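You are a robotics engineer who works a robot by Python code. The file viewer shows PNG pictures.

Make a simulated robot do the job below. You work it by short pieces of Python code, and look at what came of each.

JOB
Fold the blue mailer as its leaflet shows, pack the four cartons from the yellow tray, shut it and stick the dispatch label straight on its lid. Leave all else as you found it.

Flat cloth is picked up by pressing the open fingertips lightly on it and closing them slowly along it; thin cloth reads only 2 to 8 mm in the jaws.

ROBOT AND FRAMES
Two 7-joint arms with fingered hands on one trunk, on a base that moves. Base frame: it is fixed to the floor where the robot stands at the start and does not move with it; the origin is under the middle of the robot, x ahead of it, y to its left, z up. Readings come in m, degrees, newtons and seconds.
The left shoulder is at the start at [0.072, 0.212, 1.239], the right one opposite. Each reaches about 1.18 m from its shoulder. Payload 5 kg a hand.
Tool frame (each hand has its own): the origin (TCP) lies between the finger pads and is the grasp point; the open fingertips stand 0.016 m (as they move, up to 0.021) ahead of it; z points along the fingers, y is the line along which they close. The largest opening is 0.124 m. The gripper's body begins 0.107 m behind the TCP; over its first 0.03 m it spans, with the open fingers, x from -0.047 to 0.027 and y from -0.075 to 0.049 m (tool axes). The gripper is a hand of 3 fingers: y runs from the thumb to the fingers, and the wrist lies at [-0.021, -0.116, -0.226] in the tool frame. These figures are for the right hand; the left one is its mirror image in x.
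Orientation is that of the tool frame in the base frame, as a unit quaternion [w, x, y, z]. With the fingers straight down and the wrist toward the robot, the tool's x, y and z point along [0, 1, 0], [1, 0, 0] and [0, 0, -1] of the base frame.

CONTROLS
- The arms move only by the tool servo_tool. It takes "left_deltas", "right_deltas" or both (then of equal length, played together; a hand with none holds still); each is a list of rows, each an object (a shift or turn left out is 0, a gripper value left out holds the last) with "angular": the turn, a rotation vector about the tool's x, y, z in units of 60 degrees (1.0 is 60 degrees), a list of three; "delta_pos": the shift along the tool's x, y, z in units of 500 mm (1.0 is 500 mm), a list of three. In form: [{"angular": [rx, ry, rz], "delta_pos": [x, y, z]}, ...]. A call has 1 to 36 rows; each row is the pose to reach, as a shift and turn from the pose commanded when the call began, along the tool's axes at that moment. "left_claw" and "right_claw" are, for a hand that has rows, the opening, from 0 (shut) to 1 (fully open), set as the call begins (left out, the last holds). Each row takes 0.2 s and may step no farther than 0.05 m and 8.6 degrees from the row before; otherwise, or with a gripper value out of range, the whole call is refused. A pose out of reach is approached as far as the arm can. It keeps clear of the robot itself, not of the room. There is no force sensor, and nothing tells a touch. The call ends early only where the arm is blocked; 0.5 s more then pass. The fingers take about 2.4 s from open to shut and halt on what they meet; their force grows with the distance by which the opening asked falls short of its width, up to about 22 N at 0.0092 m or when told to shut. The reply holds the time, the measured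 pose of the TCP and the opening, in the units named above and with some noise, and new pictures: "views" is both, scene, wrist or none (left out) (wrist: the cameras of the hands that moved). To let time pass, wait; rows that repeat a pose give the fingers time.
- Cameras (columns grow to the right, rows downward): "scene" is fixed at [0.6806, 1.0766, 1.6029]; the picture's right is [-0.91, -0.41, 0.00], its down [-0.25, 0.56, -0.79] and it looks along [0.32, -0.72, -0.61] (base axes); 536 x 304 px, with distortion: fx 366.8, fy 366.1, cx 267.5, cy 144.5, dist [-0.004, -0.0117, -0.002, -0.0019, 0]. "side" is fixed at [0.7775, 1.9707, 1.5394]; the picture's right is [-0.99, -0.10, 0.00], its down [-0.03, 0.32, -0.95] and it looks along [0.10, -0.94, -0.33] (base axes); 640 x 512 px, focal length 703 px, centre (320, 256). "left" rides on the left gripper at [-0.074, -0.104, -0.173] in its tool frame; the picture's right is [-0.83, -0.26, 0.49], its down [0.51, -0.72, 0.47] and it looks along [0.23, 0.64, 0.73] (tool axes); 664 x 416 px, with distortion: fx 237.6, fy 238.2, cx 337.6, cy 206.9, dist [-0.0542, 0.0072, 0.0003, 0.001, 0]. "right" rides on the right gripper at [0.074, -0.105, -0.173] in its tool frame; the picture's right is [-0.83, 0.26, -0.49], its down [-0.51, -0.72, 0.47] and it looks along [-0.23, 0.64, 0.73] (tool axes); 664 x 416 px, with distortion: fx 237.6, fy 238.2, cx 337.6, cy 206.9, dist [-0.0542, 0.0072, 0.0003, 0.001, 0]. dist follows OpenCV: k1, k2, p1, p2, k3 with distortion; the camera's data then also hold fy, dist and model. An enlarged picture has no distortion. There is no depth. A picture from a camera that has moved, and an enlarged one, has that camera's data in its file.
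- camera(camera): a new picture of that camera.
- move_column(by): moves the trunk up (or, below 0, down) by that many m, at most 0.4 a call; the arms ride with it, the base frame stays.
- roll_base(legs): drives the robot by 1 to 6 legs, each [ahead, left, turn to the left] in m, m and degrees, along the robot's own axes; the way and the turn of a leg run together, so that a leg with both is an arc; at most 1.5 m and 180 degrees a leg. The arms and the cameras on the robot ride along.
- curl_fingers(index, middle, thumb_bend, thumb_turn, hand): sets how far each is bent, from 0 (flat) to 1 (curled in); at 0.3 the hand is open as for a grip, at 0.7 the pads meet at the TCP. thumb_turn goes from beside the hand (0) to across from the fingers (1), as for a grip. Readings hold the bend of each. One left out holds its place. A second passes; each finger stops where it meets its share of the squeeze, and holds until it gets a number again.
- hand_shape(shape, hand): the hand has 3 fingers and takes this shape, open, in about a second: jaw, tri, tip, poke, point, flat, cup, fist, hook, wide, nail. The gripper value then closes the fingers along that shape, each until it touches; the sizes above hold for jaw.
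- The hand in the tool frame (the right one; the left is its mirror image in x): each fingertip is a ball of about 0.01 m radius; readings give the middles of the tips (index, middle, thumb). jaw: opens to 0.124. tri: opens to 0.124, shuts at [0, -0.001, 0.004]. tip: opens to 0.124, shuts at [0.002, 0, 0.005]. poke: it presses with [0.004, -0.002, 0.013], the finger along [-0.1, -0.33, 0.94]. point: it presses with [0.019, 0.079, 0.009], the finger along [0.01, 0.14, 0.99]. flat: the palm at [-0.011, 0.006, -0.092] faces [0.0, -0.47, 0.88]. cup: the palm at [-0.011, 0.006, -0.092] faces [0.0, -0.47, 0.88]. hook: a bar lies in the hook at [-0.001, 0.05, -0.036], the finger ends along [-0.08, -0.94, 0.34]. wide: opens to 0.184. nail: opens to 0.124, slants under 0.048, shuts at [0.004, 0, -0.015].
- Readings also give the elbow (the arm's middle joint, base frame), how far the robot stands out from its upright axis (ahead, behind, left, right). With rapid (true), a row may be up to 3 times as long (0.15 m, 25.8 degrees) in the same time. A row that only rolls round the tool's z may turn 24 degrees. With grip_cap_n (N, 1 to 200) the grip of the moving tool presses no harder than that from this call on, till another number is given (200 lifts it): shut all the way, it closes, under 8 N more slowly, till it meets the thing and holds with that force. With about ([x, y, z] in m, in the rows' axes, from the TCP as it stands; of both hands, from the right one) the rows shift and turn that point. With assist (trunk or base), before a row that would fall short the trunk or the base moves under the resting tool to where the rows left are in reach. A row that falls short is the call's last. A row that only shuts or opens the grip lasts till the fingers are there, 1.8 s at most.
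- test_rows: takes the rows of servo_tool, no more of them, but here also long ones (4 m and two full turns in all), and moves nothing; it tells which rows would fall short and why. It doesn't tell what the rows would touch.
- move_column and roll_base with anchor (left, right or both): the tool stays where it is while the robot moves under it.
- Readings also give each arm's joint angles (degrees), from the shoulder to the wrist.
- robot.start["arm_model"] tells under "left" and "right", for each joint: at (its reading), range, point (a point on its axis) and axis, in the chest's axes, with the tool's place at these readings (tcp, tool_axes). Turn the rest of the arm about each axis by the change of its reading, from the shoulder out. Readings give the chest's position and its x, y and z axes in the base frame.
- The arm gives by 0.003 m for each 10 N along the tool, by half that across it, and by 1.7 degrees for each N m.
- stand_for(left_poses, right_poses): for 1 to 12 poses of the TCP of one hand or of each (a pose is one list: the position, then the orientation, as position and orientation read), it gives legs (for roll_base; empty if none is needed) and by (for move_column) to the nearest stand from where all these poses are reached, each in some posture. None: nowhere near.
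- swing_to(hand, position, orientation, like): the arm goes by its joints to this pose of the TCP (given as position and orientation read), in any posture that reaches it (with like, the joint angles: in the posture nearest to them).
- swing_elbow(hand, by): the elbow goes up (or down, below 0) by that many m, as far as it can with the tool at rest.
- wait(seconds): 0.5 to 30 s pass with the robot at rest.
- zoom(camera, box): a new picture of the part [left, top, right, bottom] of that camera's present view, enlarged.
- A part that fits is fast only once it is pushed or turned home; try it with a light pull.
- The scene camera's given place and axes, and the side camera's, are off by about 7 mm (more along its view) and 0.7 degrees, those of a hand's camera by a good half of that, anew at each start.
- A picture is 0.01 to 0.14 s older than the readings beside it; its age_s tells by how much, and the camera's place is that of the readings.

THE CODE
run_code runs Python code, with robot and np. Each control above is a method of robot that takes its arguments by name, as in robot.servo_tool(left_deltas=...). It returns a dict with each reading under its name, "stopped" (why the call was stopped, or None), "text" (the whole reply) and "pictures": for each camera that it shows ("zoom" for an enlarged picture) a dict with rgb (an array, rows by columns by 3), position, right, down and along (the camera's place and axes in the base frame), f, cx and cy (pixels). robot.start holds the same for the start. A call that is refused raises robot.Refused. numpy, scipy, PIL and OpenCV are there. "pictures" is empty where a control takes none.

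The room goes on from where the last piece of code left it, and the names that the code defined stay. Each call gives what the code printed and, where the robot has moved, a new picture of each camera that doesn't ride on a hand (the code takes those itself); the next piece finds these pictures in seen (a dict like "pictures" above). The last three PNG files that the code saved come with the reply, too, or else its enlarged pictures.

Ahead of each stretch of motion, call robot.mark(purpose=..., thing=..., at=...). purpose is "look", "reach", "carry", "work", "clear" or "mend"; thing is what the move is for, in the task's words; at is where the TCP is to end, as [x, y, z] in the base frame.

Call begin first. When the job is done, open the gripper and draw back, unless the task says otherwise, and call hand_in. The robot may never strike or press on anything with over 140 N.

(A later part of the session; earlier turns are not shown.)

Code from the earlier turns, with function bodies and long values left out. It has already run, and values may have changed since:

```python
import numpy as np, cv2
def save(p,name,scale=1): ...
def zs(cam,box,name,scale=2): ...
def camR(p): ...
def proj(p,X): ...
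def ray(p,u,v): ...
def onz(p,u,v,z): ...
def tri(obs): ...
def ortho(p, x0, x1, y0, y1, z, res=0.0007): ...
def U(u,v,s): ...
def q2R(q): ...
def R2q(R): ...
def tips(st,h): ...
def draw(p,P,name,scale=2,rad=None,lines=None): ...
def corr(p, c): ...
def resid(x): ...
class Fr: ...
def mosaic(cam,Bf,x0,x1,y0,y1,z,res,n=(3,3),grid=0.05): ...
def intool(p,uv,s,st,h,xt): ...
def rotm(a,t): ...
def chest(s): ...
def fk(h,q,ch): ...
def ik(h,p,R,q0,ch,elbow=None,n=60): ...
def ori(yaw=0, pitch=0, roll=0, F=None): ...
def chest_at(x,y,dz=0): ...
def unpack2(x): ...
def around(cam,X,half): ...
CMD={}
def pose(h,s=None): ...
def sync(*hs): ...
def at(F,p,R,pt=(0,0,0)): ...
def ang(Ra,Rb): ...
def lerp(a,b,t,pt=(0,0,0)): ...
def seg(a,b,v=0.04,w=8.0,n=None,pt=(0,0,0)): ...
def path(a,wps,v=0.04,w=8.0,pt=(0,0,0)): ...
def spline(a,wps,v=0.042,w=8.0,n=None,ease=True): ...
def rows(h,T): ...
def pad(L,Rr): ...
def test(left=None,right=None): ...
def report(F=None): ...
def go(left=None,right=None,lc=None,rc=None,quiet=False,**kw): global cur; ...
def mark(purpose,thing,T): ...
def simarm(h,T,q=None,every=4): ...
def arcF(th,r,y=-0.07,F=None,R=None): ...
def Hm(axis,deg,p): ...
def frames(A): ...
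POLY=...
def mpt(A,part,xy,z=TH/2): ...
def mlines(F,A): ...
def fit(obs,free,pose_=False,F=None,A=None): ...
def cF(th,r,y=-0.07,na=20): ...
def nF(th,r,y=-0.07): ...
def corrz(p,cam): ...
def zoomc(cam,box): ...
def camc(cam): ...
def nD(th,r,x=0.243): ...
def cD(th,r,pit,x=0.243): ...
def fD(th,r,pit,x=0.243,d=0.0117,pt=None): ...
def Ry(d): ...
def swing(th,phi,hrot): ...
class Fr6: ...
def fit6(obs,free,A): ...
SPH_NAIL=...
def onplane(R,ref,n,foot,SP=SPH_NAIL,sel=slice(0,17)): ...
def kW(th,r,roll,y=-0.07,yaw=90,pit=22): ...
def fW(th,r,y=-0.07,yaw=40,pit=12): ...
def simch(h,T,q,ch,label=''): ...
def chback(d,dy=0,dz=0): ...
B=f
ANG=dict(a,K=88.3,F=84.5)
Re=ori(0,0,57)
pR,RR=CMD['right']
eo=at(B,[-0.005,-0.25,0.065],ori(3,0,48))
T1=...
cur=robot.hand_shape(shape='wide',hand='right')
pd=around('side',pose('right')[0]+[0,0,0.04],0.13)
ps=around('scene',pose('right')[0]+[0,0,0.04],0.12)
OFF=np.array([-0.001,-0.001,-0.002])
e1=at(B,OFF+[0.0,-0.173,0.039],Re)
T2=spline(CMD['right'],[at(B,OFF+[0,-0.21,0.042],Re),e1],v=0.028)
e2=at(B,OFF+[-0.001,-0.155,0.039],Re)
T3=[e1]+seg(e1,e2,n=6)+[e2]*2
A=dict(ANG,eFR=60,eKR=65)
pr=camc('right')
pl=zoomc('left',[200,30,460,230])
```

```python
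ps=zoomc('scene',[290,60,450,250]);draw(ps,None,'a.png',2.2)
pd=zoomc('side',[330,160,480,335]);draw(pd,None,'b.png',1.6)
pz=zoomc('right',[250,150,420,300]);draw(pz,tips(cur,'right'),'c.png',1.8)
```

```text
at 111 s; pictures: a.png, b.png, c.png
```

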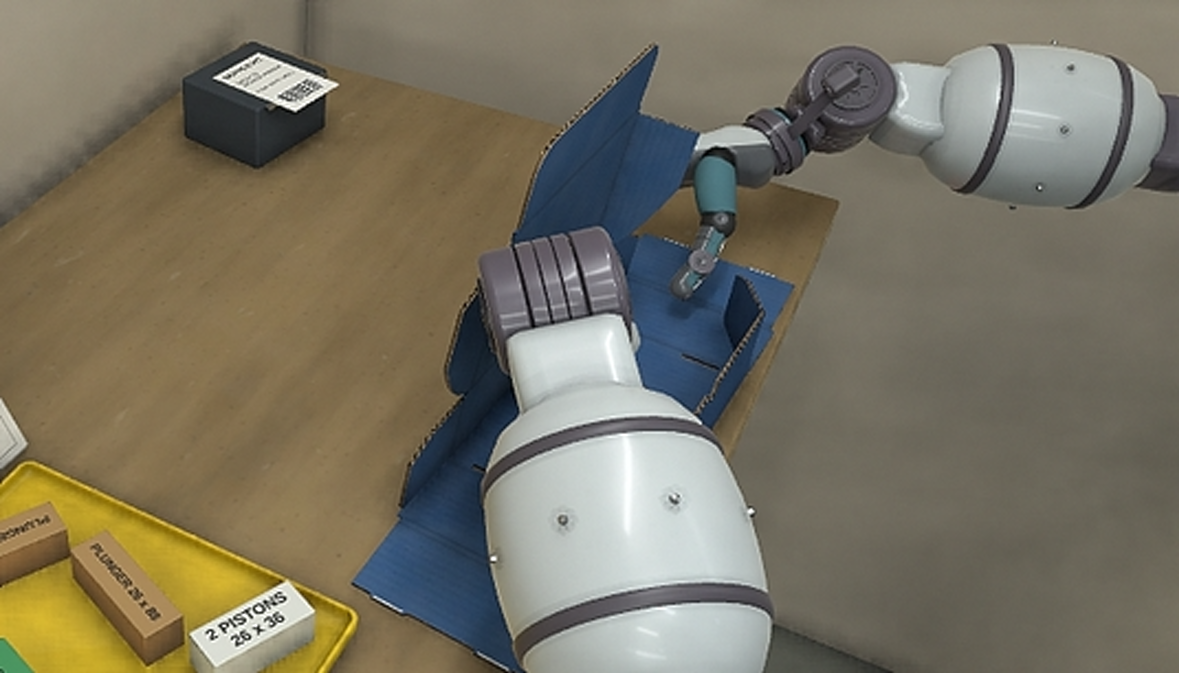

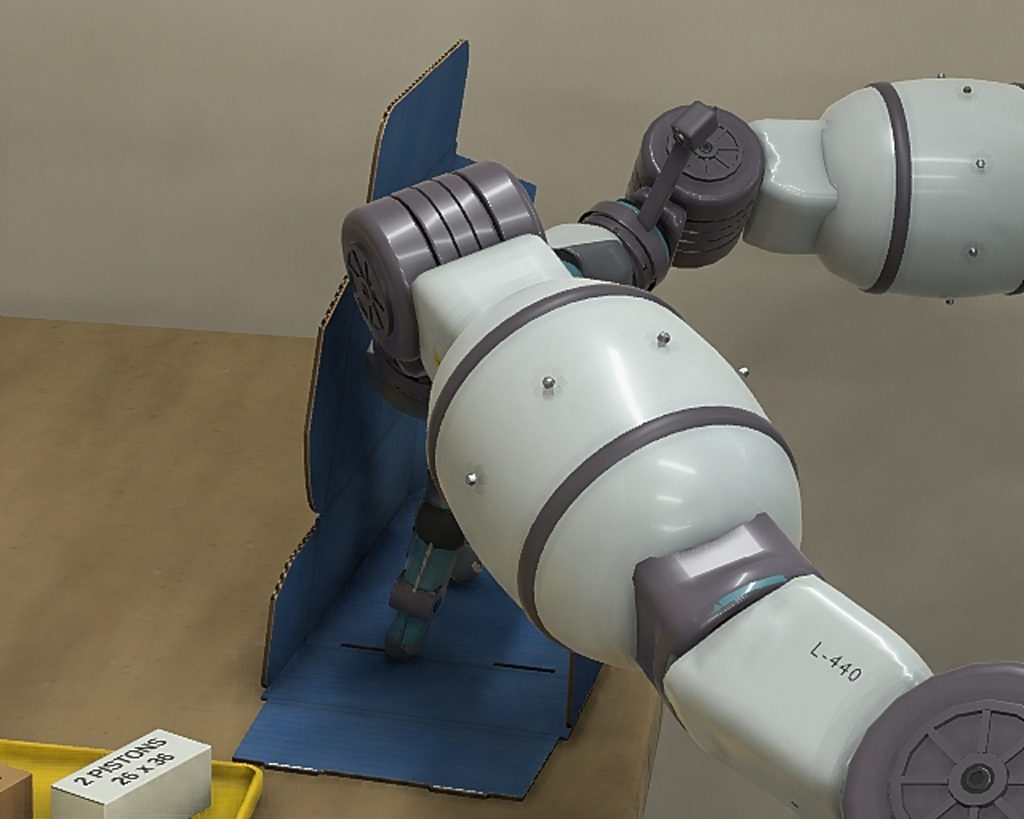

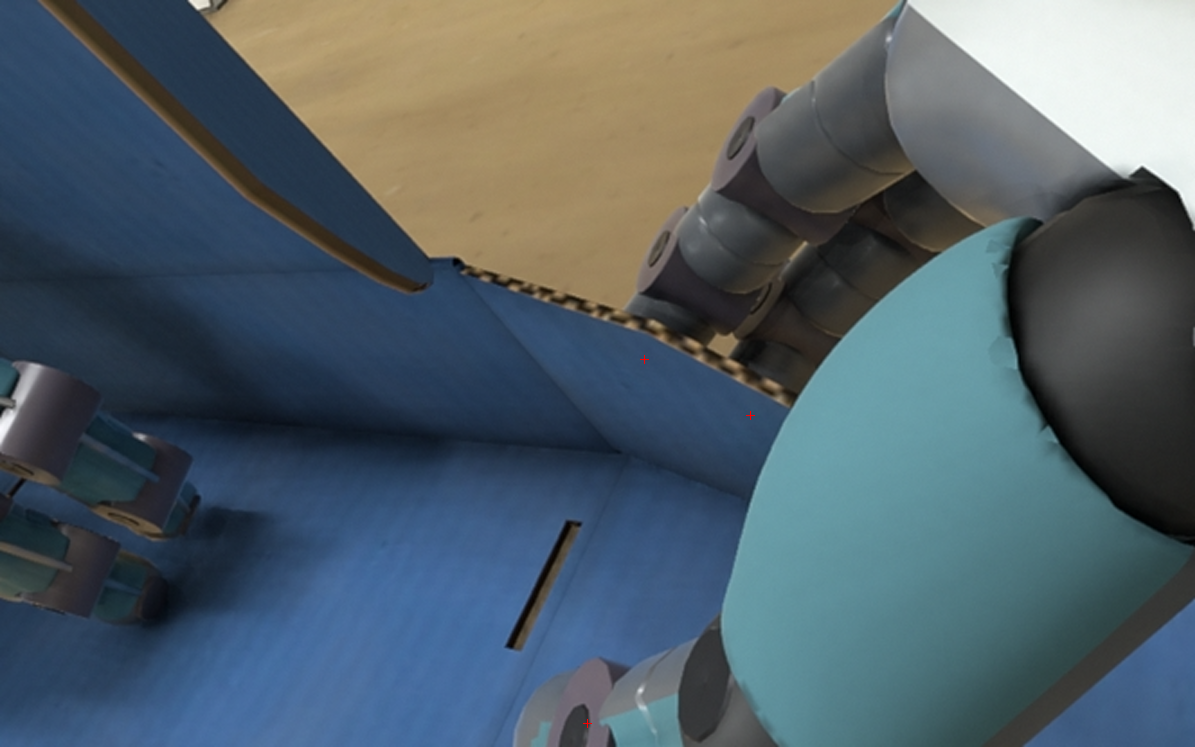

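```python
obs=[(pd,(234,757),1.6,'bL',(73.5,272)),(pd,(522,797),1.6,'bL',(-73.5,272)),(pd,(524,668),1.6,'base',(-42,114.5)),(pd,(316,514),1.6,'lid',(152,109.5)),(pd,(271,603),1.6,'eKL',(134,193)),(pd,(321,326),1.6,'dL',(277,173.5)),(pd,(465,39),1.6,'tuck',(373,-85)),(pd,(536,185),1.6,'dR',(277,-173.5)),
(ps,(352,584),2.2,'bL',(73.5,272)),(ps,(793,285),2.2,'bR',(-73.5,-272)),(ps,(699,135),2.2,'dR',(277,-173.5)),(ps,(763,312),2.2,'F',(-152.5,-119)),(ps,(733,276),2.2,'eFR',(-134,-193)),
(pz,(543,585),1.8,'base',(42,-114.5)),(pz,(460,263),1.8,'K',(152,-118)),(pz,(640,322),1.8,'eKR',(146,-168)),(pz,(622,455),1.8,'base',(79.5,-119)),
(pr,(362,659),1.8,'F',(-152.5,-119)),(pr,(566,600),1.8,'eFR',(-146,-168)),(pr,(615,640),1.8,'eFR',(-134,-193)),(pr,(240,112),1.8,'lid',(306,-109.5)),(pr,(303,241),1.8,'dR',(277,-173.5))]
f,a=fit(obs,['K','lid','F','eFR','eKR','dR'],True,F=Fr(B.o[0],B.o[1],B.deg-8),A=dict(ANG,K=100,eFR=45,eKR=15));L=mlines(f,a)
draw(pr,None,'a.png',1.8,lines=L);draw(pd,None,'b.png',1.6,lines=L);report(f)
```

```text
{'K': np.float64(93.7), 'lid': np.float64(4.6), 'F': np.float64(98.2), 'eFR': np.float64(30.3), 'eKR': np.float64(16.7), 'dR': np.float64(46.1)} pose(B0) [-262.6    1.5    0. ] -5.15 res mm [  0.3   0.6   2.    1.    1.5   0.8   1.7  -0.1   1.8  -1.6   3.    1.7
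   3.8   1.5   4.2   3.9   0.9  -1.3   1.4   1.6   3.9   2.4  -8.4  -5.
  -1.1   0.9   2.8   1.3   2.6  -0.7   3.7   2.8   3.3   0.2   6.6  -5.
 -20.4   8.9 -10.2  -4.4  13.   -6.    4.6  -5.3]
left tcp [22.6 67.1 20.1] err [-3.2  0.2  6.9] 0.9 gap 0.0931 [0.4, 0.42, 0.39, 0.99] q [ 76  21 -50  94  68 -74 -44] elbow(B0) [-0.53  0.5   0.11]
   tips [[15.9, 9.9, 14.8], [39.3, 13.1, 18.8], [23.6, 123.4, 14.9]] tool [[-8.9, 56.9, 4.7], [14.9, 54.2, 5.6], [1.1, -56.4, 4.4]]
right tcp [  42.2 -159.    39. ] err [2.5 0.3 2. ] 0.4 gap 0.0759 [0.54, 0.54, 0.4, 1.0] q [ 48  58 -25  94 110 -44  11] elbow(B0) [-0.77 -0.46  0.15]
   tips [[74.5, -144.9, 44.1], [77.5, -159.8, 23.3], [4.2, -160.3, 34.4]] tool [[9.2, 34.0, 5.1], [-16.5, 34.7, 3.8], [-1.4, -37.8, 5.9]]
t 110.2 chest [-0.908  0.154  0.401] stopped None
at 111 s; pictures: a.png, b.png
```

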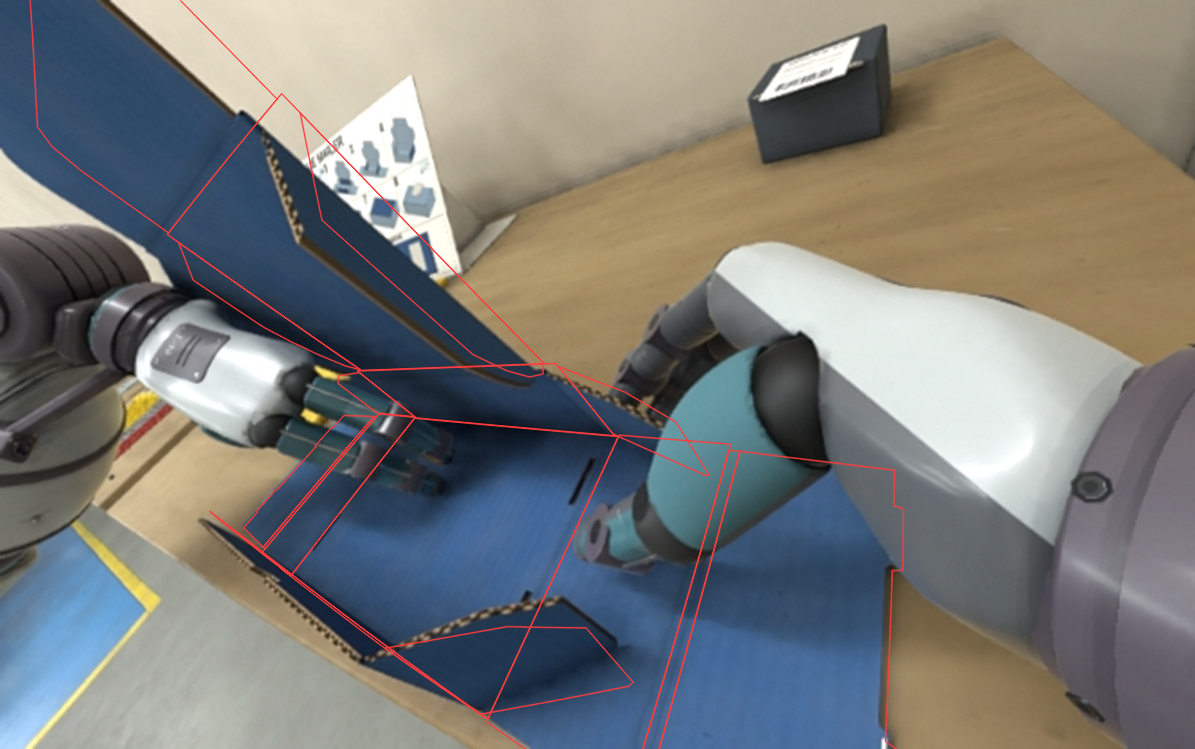

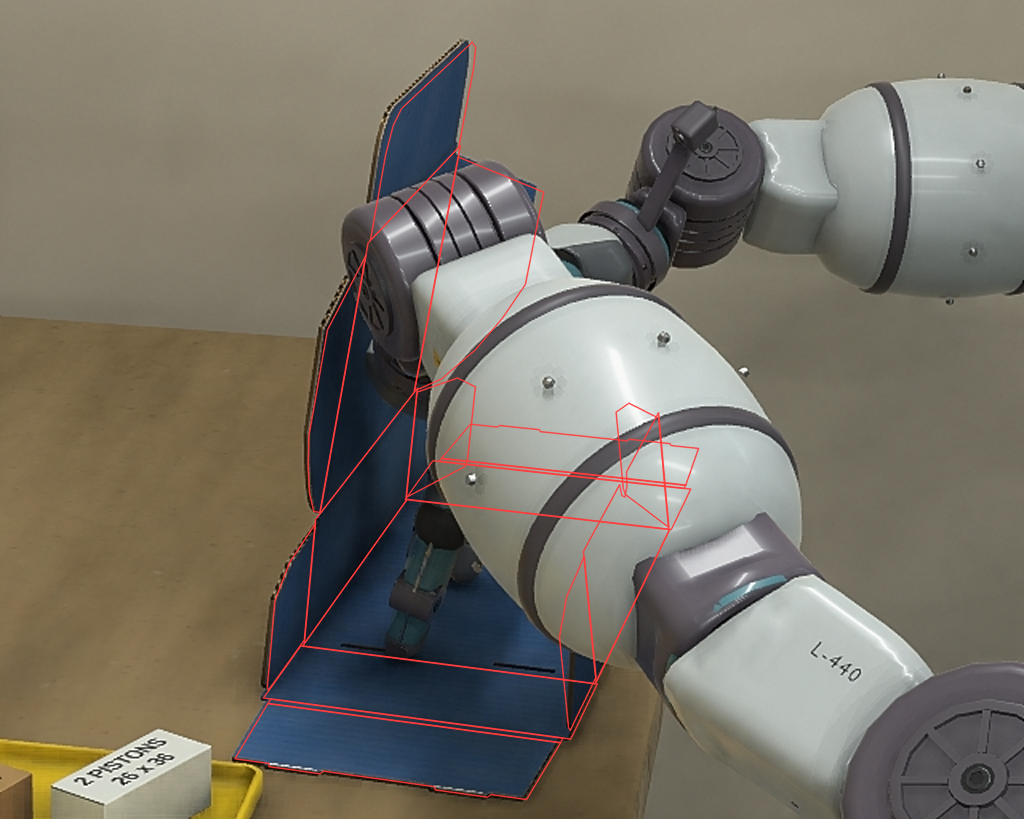

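```python
Bold=B; B=f
obs2=obs+[(pl,(651,350),1.8,'base',(-42,-114.5)),(pl,(590,105),1.8,'F',(-152.5,-119)),(pl,(517,145),1.8,'eFR',(-146,-168)),(pl,(372,348),1.8,'eKR',(134,-193)),(pl,(689,254),1.8,'F',(-152.5,-11)),(pl,(722,306),1.8,'F',(-152.5,11)),(pr,(888,568),1.8,'bR',(28,-273))]
f6,a=fit6(obs2,['K','lid','F','eFR','eKR','dR','sR','sL'],a);L=mlines(f6,a)
draw(pr,None,'a.png',1.8,lines=L);draw(pl,None,'b.png',1.8,lines=L);report(f6)
```

```text
{'K': 92.6, 'lid': 5.0, 'F': 94.2, 'eFR': 31.7, 'eKR': 19.5, 'dR': 47.3, 'sR': -0.2, 'sL': 0.5} d [ 0.6 -0.9 -0.  -0.3 -1.   0.3] res [  1.2  -0.3   2.9   2.1   1.7   1.8   1.7  -0.8   2.2  -1.8   3.9   1.8
   4.    0.1   4.4   2.6   1.9  -1.9  -0.1   0.4   4.1   1.5  -2.9  -3.5
   1.1  -1.2   3.2  -0.3   2.1  -2.9   1.9   2.1   3.2  -1.9   3.6   0.7
 -22.8  11.3 -12.3  -3.9  11.4  -7.5   2.6  -6.3   1.2   0.5  -3.    4.4
   1.2   5.4  -1.7  -1.7  -1.8   4.7  -2.2   3.3   3.3  -1.2]
left tcp [22.7 67.7 20.1] err [-3.1  0.1  7. ] 0.9 gap 0.0931 [0.4, 0.42, 0.39, 0.99] q [ 76  21 -50  94  68 -74 -44] elbow(B0) [-0.53  0.5   0.11]
   tips [[15.6, 10.6, 14.6], [39.1, 13.7, 18.2], [23.9, 124.1, 15.3]] tool [[-8.9, 56.9, 4.7], [14.9, 54.2, 5.6], [1.1, -56.4, 4.4]]
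right tcp [  41.6 -158.6   37.3] err [2.5 0.3 2. ] 0.4 gap 0.0759 [0.54, 0.54, 0.4, 1.0] q [ 48  58 -25  94 110 -44  11] elbow(B0) [-0.77 -0.46  0.15]
   tips [[74.0, -144.6, 41.9], [76.5, -159.4, 21.0], [3.5, -159.7, 33.4]] tool [[9.2, 34.0, 5.1], [-16.5, 34.7, 3.8], [-1.4, -37.8, 5.9]]
t 110.2 chest [-0.908  0.154  0.401] stopped None
at 111 s; pictures: a.png, b.png
```

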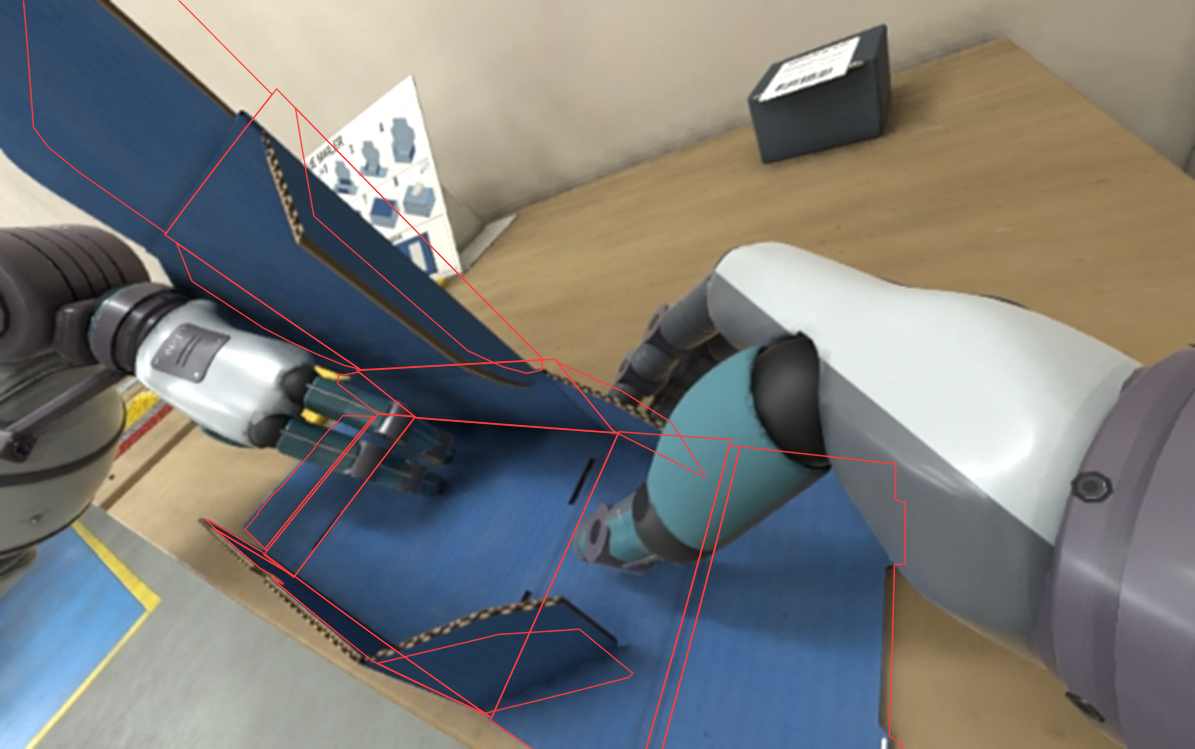

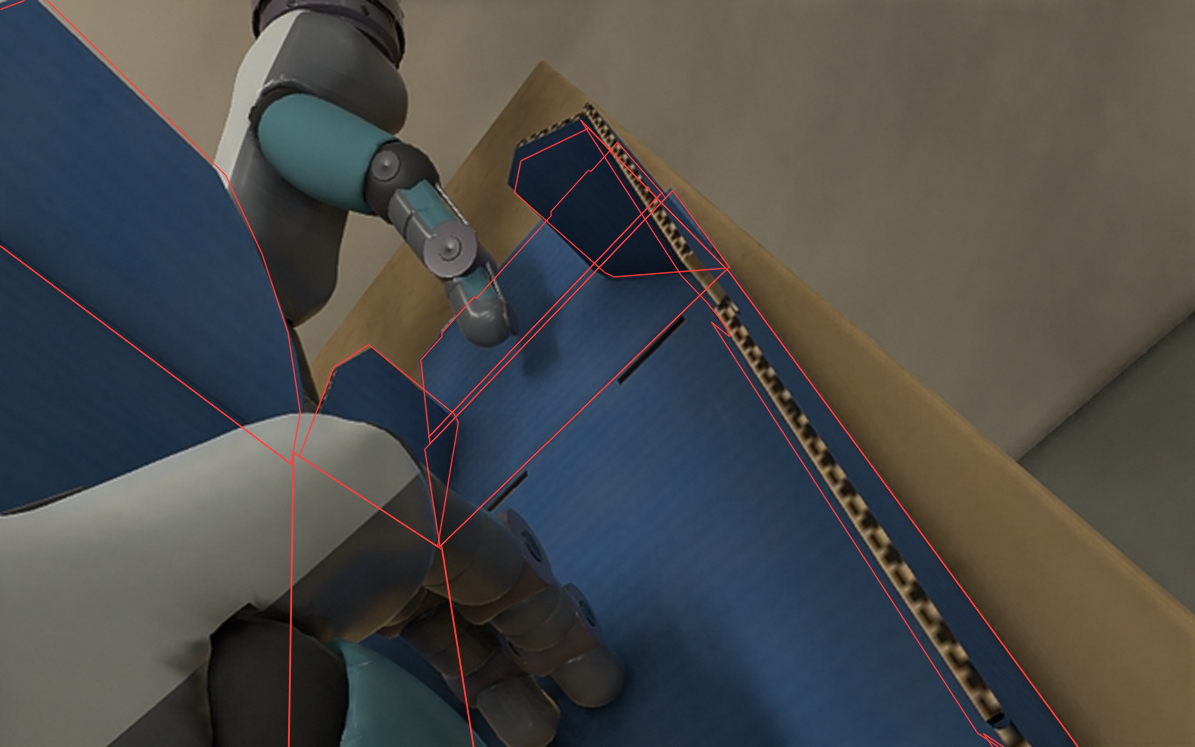

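```python
B=f
p0,R0=CMD['right']
o1=(p0+B.R@[0.012,-0.02,0.002],R0)
o2=at(B,[0.022,-0.228,0.03],ori(0,0,55))
TR=spline(CMD['right'],[o1,o2],v=0.018)
mark('mend','right ears of the blue mailer',TR)
go(None,TR,quiet=True)
cur=robot.hand_shape(shape='tip',hand='right'); report()
A=dict(ANG,K=89,F=89,eFR=40,eKR=5)
pr=camc('right');draw(pr,tips(cur,'right'),'a.png',1.8,lines=mlines(B,A))
pl=zoomc('left',[200,30,460,230]);draw(pl,tips(cur,'right'),'b.png',1.8,lines=mlines(B,A))
pd=zoomc('side',[330,160,480,335]);draw(pd,None,'c.png',1.6,lines=mlines(B,A))
```

```text
left tcp [24.  66.1 19.1] err [-1.9 -0.8  5.9] 0.5 gap 0.0905 [0.4, 0.4, 0.41, 0.99] q [ 76  21 -50  95  68 -74 -44] elbow(B0) [-0.52  0.51  0.11]
   tips [[17.1, 9.1, 14.0], [40.6, 10.9, 18.4], [24.3, 123.3, 14.8]] tool [[-9.2, 56.8, 4.1], [14.8, 55.6, 4.7], [0.9, -57.2, 3.7]]
right tcp [  24.4 -227.9   31.9] err [2.4 0.1 1.9] 0.2 gap 0.1092 [0.31, 0.92, 0.35, 0.98] q [ 38  66 -20  97 112 -35  12] elbow(B0) [-0.83 -0.49  0.19]
   tips [[93.8, -224.9, 29.9], [19.5, -278.5, 53.1], [-45.3, -225.2, 30.2]] tool [[0.0, 69.4, 3.7], [-11.5, -4.8, -53.7], [0.2, -69.7, 3.1]]
t 113.7 chest [-0.908  0.155  0.4  ] stopped None
at 115 s; pictures: scene, side, a.png, b.png, c.png
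```

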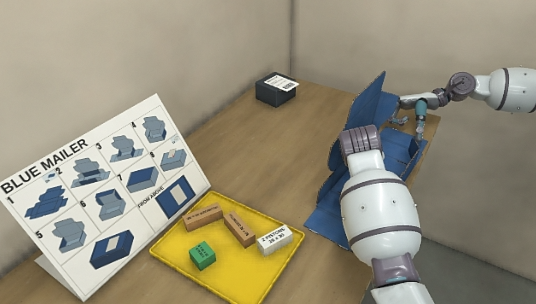

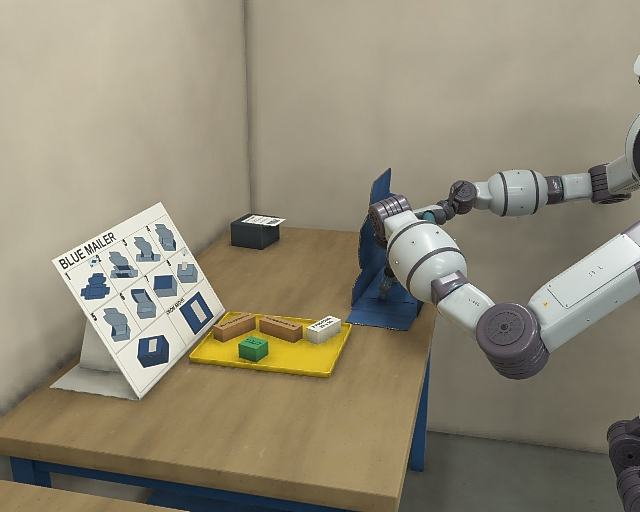

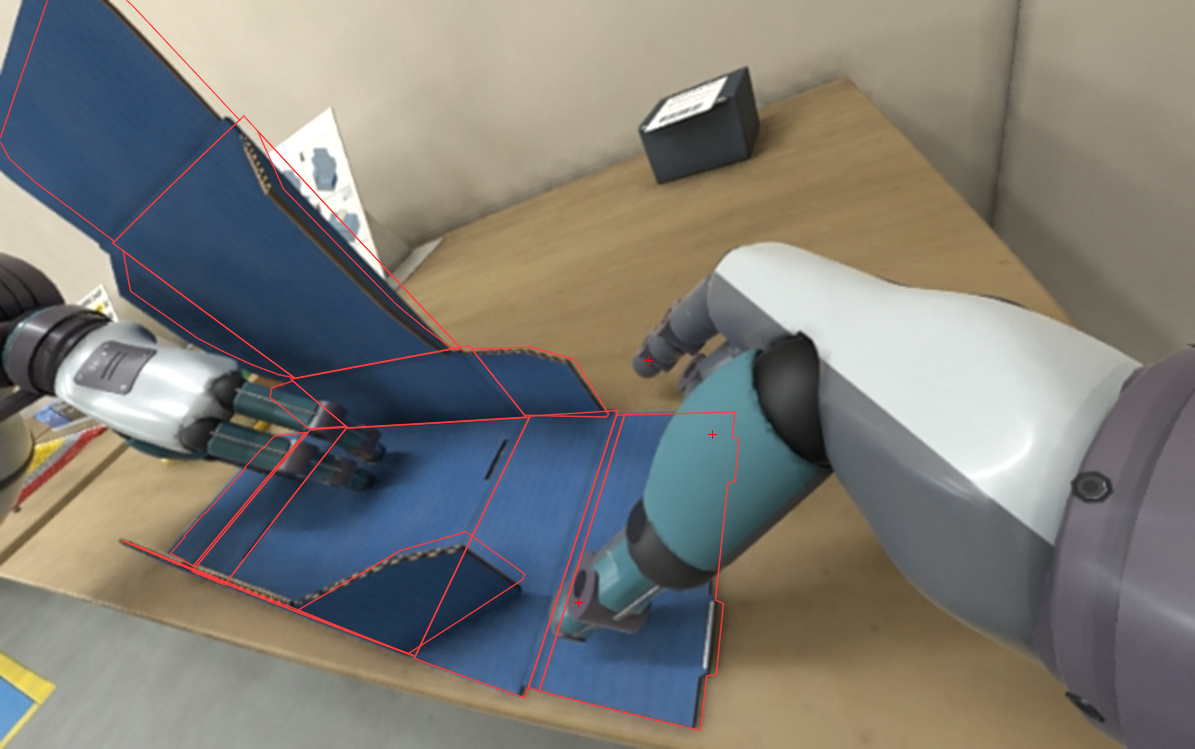

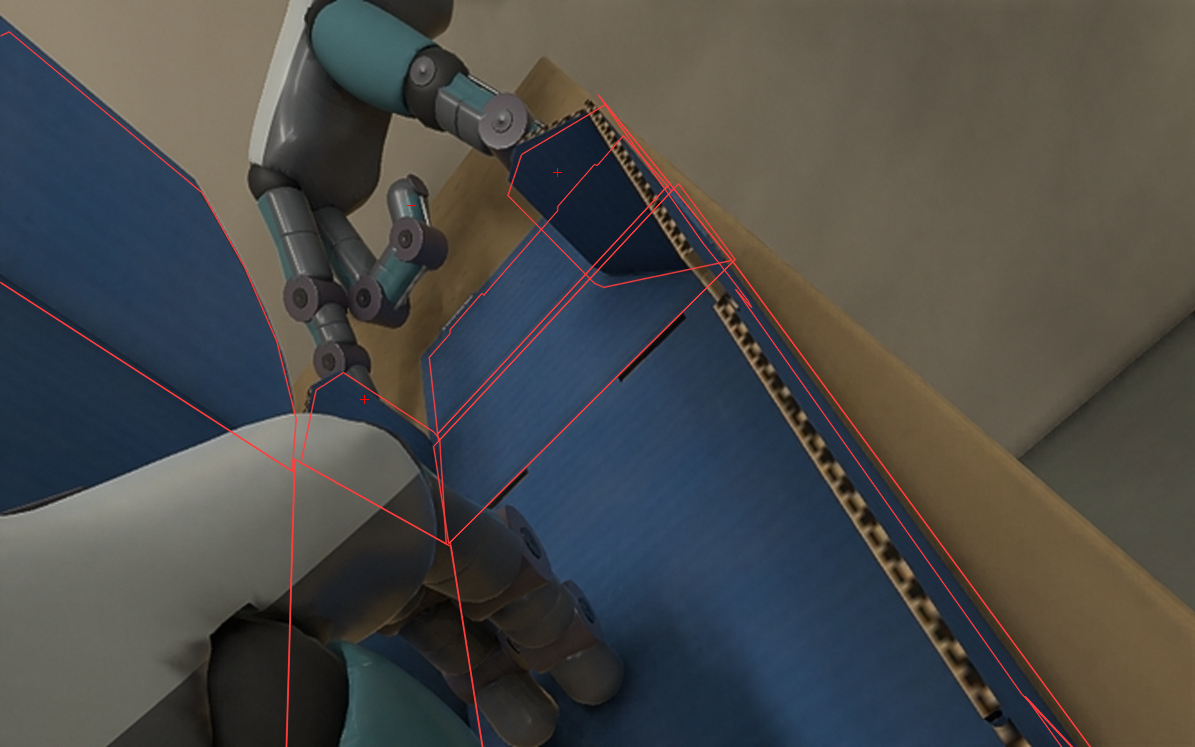

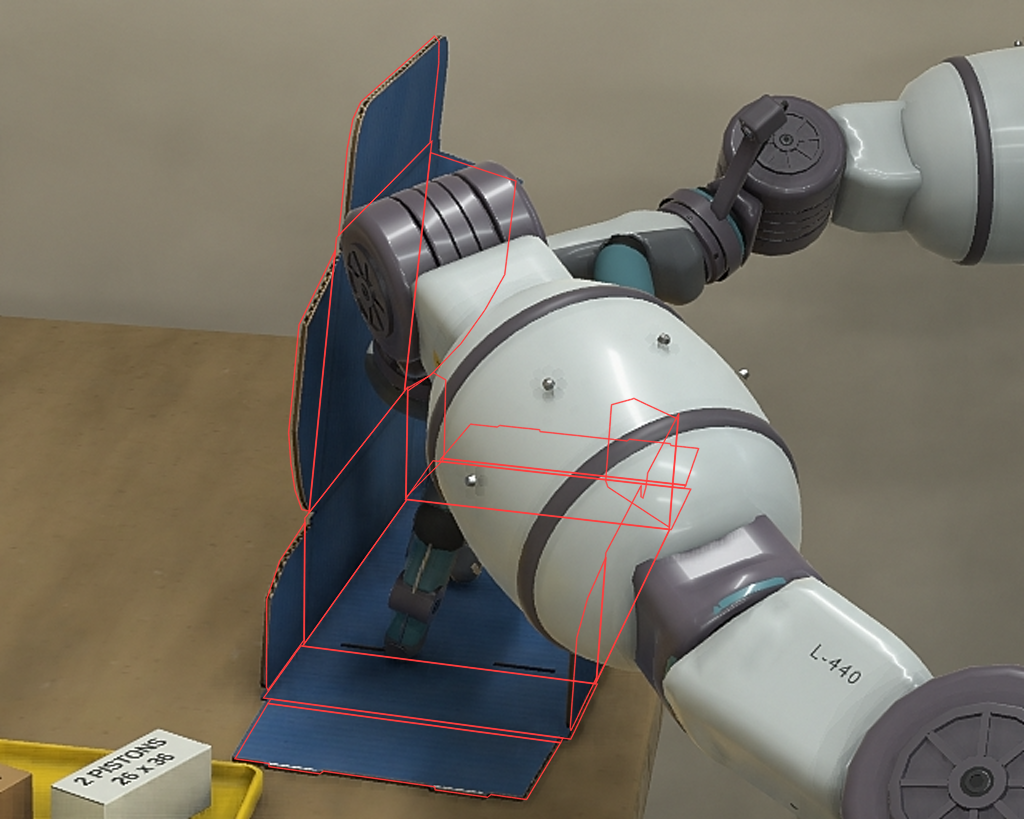

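```python
import inspect
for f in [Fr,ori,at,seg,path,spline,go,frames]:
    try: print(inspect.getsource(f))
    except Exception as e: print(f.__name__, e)
print(POLY)
ANG.update(F=90.5,K=90,eFR=36,eKR=6,dR=45)
ps=zoomc('scene',[260,50,470,260]); pd=zoomc('side',[330,160,480,335]); pr=camc('right'); pl=camc('left')
draw(ps,None,'a.png',scale=2,lines=mlines(B,ANG)); draw(pd,None,'b.png',scale=2,lines=mlines(B,ANG)); draw(pr,None,'c.png',scale=2,lines=mlines(B,ANG))
print(ps['rgb'].shape,pd['rgb'].shape)
```

```text
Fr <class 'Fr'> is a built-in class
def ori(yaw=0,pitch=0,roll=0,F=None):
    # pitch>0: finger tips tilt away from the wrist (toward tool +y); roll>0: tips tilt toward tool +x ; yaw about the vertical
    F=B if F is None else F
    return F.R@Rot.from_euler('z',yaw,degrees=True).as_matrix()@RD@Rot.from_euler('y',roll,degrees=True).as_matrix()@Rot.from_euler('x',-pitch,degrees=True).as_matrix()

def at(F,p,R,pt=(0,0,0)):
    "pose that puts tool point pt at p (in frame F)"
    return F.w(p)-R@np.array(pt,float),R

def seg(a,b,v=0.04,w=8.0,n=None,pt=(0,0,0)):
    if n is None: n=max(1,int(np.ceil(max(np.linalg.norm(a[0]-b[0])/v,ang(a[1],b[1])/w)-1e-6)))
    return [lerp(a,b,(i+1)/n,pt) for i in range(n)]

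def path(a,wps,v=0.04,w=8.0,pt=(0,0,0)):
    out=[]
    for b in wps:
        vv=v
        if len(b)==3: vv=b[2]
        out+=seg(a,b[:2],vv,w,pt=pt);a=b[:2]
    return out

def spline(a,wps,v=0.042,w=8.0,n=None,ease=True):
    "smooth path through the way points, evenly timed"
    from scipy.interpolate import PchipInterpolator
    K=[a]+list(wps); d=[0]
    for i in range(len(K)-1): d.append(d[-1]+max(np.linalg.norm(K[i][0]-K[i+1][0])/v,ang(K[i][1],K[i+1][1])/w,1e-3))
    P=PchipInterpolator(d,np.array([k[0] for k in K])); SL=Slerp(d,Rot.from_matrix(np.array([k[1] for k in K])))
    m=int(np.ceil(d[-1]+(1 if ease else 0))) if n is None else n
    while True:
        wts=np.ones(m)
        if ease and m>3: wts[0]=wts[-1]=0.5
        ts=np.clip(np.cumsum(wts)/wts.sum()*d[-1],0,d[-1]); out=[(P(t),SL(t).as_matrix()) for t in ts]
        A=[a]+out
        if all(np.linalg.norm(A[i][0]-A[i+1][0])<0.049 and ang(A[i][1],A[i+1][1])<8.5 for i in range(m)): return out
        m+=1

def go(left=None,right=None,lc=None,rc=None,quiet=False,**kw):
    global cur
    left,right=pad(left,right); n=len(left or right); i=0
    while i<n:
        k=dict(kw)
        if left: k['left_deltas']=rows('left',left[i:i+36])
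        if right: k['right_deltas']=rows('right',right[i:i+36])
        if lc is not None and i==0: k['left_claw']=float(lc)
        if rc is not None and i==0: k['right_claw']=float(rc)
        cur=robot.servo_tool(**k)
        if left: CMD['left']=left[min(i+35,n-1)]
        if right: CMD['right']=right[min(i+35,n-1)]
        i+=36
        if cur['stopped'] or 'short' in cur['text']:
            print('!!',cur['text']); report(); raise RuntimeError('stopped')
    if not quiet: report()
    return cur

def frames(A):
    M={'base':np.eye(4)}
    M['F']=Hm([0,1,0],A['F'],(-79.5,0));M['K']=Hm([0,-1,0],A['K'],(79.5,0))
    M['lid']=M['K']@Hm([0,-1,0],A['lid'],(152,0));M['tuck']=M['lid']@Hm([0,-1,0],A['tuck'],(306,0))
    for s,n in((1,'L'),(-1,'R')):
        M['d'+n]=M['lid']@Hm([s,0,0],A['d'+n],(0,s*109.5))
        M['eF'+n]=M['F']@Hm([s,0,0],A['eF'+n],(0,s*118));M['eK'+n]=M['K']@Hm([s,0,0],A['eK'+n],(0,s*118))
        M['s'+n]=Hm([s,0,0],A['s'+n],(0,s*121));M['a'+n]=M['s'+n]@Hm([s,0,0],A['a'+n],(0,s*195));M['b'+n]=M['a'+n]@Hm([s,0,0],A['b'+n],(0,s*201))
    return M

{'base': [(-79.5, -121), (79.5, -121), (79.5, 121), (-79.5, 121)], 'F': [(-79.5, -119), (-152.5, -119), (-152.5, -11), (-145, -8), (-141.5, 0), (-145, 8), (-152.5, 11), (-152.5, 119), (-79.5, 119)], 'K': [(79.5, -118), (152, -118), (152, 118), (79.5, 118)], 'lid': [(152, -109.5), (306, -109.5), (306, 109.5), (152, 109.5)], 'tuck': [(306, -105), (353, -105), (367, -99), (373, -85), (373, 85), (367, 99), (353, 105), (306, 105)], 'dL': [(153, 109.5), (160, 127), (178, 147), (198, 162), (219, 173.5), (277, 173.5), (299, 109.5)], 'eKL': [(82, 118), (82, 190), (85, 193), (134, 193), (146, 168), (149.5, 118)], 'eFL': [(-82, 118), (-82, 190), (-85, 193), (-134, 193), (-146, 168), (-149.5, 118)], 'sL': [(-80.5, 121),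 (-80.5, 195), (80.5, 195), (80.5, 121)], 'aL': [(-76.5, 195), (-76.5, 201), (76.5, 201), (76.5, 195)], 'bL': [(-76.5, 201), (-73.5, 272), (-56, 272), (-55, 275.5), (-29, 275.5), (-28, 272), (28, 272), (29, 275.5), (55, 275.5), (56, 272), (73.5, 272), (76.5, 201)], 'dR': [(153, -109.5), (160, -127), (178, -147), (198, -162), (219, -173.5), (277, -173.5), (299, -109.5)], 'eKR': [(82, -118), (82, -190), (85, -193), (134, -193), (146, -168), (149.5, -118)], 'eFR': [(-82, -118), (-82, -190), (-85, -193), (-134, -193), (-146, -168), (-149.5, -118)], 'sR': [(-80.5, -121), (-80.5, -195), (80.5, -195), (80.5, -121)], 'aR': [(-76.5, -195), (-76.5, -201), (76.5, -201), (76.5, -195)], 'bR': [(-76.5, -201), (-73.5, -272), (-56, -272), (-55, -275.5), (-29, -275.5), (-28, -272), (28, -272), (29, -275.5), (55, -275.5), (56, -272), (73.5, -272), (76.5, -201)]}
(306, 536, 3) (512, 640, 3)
at 117 s; pictures: a.png, b.png, c.png
```

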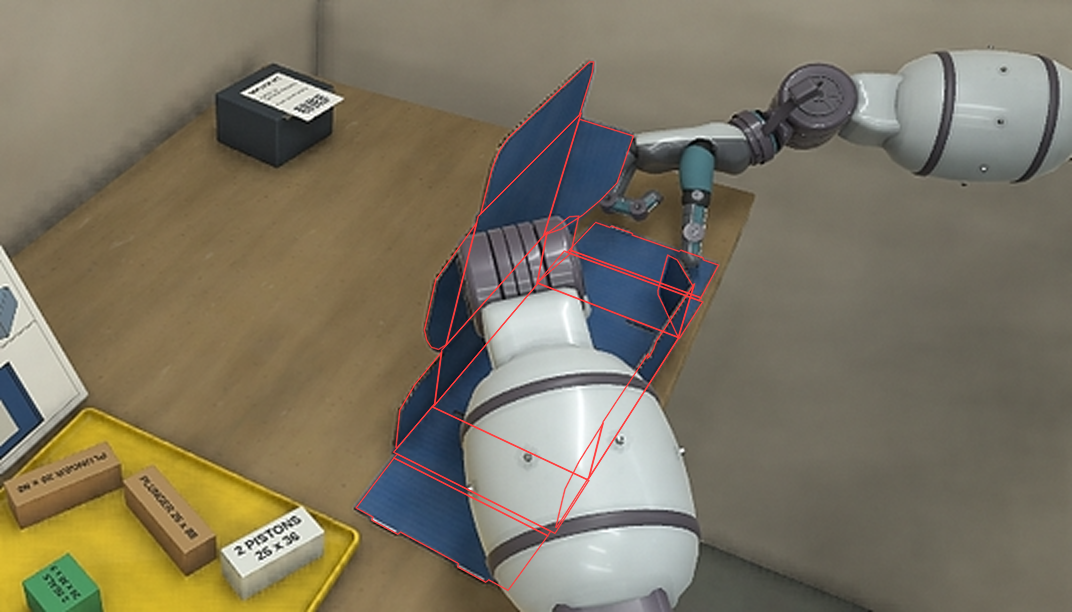

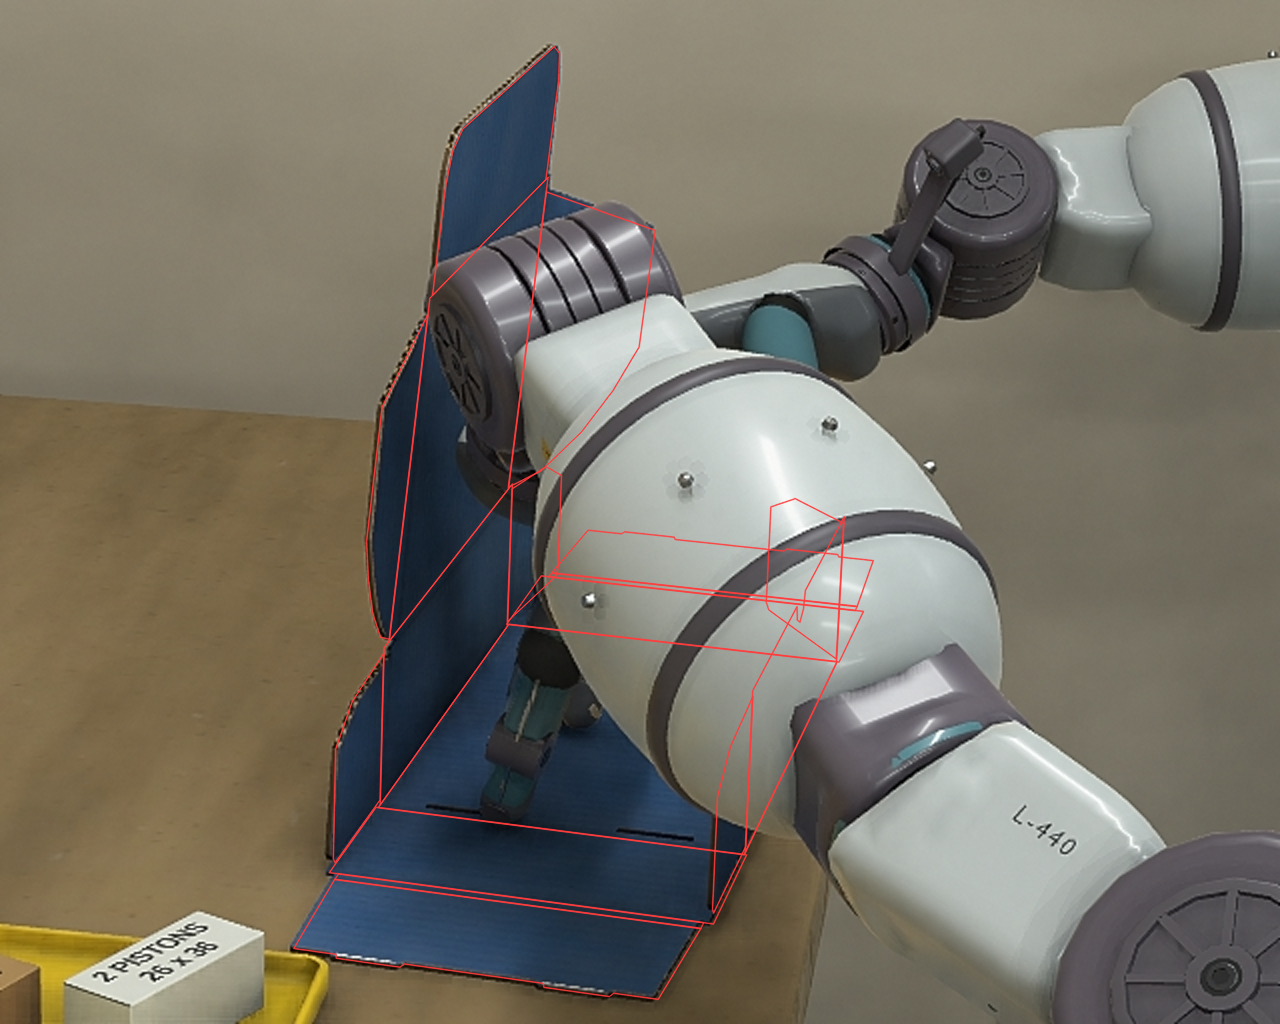

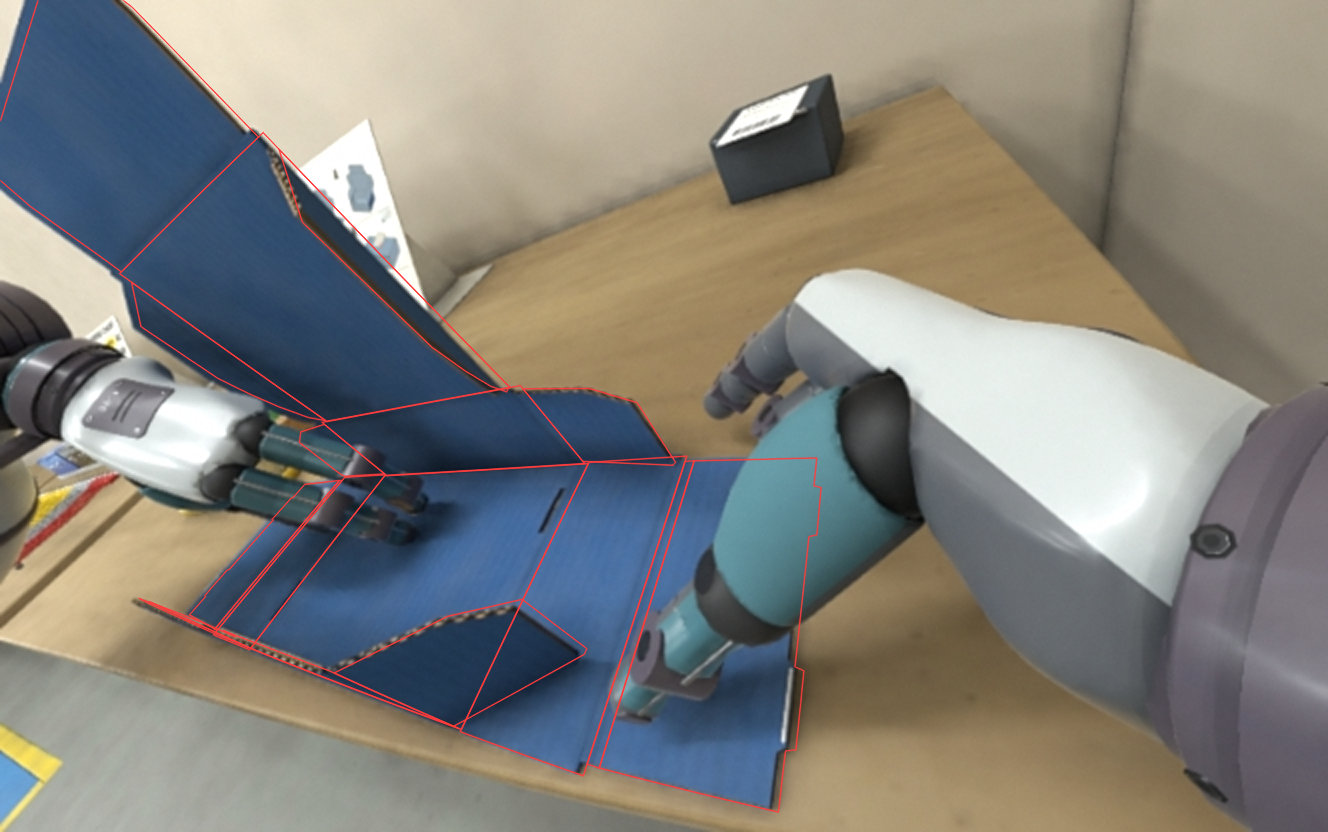

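```python
obs=[(pd,(292,947),2,'bL',(73.5,272)),(pd,(657,998),2,'bL',(-73.5,272)),(ps,(356,510),2,'bL',(73.5,272)),(ps,(715,263),2,'bR',(-73.5,-272)),(ps,(597,222),2,'bR',(73.5,-272)),
(pr,(774,807),2,'bR',(-73.5,-272)),(pr,(581,771),2,'sR',(-80.5,-195)),(pr,(520,603),2,'eFR',(-134,-193)),(pr,(633,402),2,'eKR',(134,-193)),(ps,(667,256),2,'eFR',(-134,-193)),
(pd,(548,179),2,'lid',(306,-109.5)),(pr,(252,131),2,'lid',(306,-109.5)),(pr,(120,275),2,'lid',(306,109.5)),(pd,(390,639),2,'lid',(152,109.5)),(ps,(633,135),2,'dR',(277,-173.5)),(pr,(301,215),2,'dR',(277,-173.5))]
B1,A1=fit(obs,['eFR','eKR','lid','dR'],True)
print(SPH_NAIL.round(4))
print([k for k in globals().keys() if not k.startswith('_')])
```

```text
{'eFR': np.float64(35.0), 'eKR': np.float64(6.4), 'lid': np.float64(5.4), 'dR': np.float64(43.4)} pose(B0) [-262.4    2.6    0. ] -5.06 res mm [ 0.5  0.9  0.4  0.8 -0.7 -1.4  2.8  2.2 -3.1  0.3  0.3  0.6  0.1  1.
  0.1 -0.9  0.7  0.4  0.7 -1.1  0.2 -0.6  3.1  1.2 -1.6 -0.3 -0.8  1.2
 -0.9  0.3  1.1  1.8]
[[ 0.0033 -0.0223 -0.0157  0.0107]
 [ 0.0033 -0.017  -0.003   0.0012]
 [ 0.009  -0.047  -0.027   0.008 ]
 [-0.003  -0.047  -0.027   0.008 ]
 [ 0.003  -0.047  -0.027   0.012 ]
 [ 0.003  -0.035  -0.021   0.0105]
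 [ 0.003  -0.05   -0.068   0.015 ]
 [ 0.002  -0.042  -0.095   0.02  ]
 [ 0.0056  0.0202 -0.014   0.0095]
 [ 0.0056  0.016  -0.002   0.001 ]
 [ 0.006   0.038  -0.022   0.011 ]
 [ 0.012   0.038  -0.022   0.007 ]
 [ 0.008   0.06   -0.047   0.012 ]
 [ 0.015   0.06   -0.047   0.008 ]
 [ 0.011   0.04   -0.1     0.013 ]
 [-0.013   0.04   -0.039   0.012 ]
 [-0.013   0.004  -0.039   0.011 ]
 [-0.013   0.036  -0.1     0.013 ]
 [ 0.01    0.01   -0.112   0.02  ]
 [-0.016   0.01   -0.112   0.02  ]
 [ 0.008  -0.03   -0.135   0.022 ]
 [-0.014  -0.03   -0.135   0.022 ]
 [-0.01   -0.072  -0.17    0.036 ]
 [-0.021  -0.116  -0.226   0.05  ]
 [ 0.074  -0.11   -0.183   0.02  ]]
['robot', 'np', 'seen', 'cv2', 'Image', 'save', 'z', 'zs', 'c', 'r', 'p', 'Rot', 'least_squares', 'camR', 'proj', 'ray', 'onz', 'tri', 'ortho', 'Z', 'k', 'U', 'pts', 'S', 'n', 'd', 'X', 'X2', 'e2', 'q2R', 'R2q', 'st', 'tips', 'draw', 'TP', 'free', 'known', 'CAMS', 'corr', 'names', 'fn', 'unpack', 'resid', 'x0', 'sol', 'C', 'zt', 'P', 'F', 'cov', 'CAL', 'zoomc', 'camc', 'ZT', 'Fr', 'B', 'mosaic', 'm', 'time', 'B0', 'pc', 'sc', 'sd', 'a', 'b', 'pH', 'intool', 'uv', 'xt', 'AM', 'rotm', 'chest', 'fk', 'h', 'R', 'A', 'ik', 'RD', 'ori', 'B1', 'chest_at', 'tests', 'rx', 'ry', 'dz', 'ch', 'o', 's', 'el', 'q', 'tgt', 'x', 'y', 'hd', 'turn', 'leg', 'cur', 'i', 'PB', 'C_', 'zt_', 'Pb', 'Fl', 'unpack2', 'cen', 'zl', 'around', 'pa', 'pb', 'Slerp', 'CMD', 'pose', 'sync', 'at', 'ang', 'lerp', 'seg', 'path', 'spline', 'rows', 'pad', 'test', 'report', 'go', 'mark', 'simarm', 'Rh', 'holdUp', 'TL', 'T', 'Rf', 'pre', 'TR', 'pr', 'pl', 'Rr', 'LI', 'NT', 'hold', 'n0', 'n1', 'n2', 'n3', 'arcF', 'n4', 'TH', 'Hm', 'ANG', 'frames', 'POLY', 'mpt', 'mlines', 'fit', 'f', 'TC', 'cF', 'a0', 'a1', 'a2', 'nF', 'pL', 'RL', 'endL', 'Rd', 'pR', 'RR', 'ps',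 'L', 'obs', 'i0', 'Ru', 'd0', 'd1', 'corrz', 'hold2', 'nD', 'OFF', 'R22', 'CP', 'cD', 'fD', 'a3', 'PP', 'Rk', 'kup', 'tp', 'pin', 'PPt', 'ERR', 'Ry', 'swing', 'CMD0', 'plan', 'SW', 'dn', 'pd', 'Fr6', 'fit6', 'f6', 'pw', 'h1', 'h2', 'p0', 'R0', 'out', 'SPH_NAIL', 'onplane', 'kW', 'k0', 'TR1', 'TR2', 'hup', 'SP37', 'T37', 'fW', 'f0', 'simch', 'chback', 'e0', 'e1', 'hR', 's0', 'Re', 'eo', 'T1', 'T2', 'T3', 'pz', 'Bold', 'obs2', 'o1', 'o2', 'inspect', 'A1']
at 117 s; pictures: none, as the robot has not moved
```

```python
B,ANG=B1,A1
Re=ori(0,0,55); TM=(0,0,0.004)
def eP(x,y,z=14.0): return at(B,np.array([x,y,z])/1000-np.array([0.002,0,0]),Re,TM)
T1=spline(CMD['right'],[eP(18,-205,17),eP(17,-180)],v=0.02)
T2=[eP(*a) for a in [(16,-180),(13,-179),(9,-177),(6,-175),(3,-172),(1,-167),(0,-162),(0,-156),(0,-148),(0,-139),(0,-129)]]
mark('reach','right ears of the mailer',T1); go(right=T1,quiet=True)
mark('work','right ears of the mailer',T2); go(right=T2,rc=0.30)
pr=camc('right'); pl=camc('left'); ps=zoomc('scene',[260,50,470,260])
A=dict(ANG,eFR=90,eKR=90)
draw(pr,tips(cur,'right'),'a.png',2,0.01,mlines(B,A)); draw(pl,tips(cur,'right'),'b.png',2,0.01,mlines(B,A)); draw(ps,tips(cur,'right'),'c.png',2,0.01,mlines(B,A))
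```

```text
left tcp [24.1 64.8 19.1] err [-1.8 -1.   5.9] 0.5 gap 0.0904 [0.4, 0.4, 0.41, 0.99] q [ 76  21 -50  95  68 -74 -44] elbow(B0) [-0.52  0.51  0.11]
   tips [[17.1, 7.8, 14.0], [40.6, 9.5, 18.4], [24.5, 122.0, 14.8]] tool [[-9.2, 56.8, 4.1], [14.8, 55.6, 4.7], [0.9, -57.2, 3.7]]
right tcp [  -1.3 -130.5   17.1] err [0.7 1.8 0.8] 0.2 gap 0.0398 [0.56, 0.99, 0.6, 1.0] q [ 41  64 -29 107  94 -27  31] elbow(B0) [-0.81 -0.48  0.18]
   tips [[30.2, -126.6, 15.1], [-4.7, -193.6, 45.8], [-24.4, -128.6, 15.3]] tool [[0.6, 31.5, 4.4], [-12.5, -3.2, -68.2], [-0.4, -23.1, 2.5]]
t 121.4 chest [-0.908  0.155  0.4  ] stopped None
at 121 s; pictures: scene, side, a.png, b.png, c.png
```

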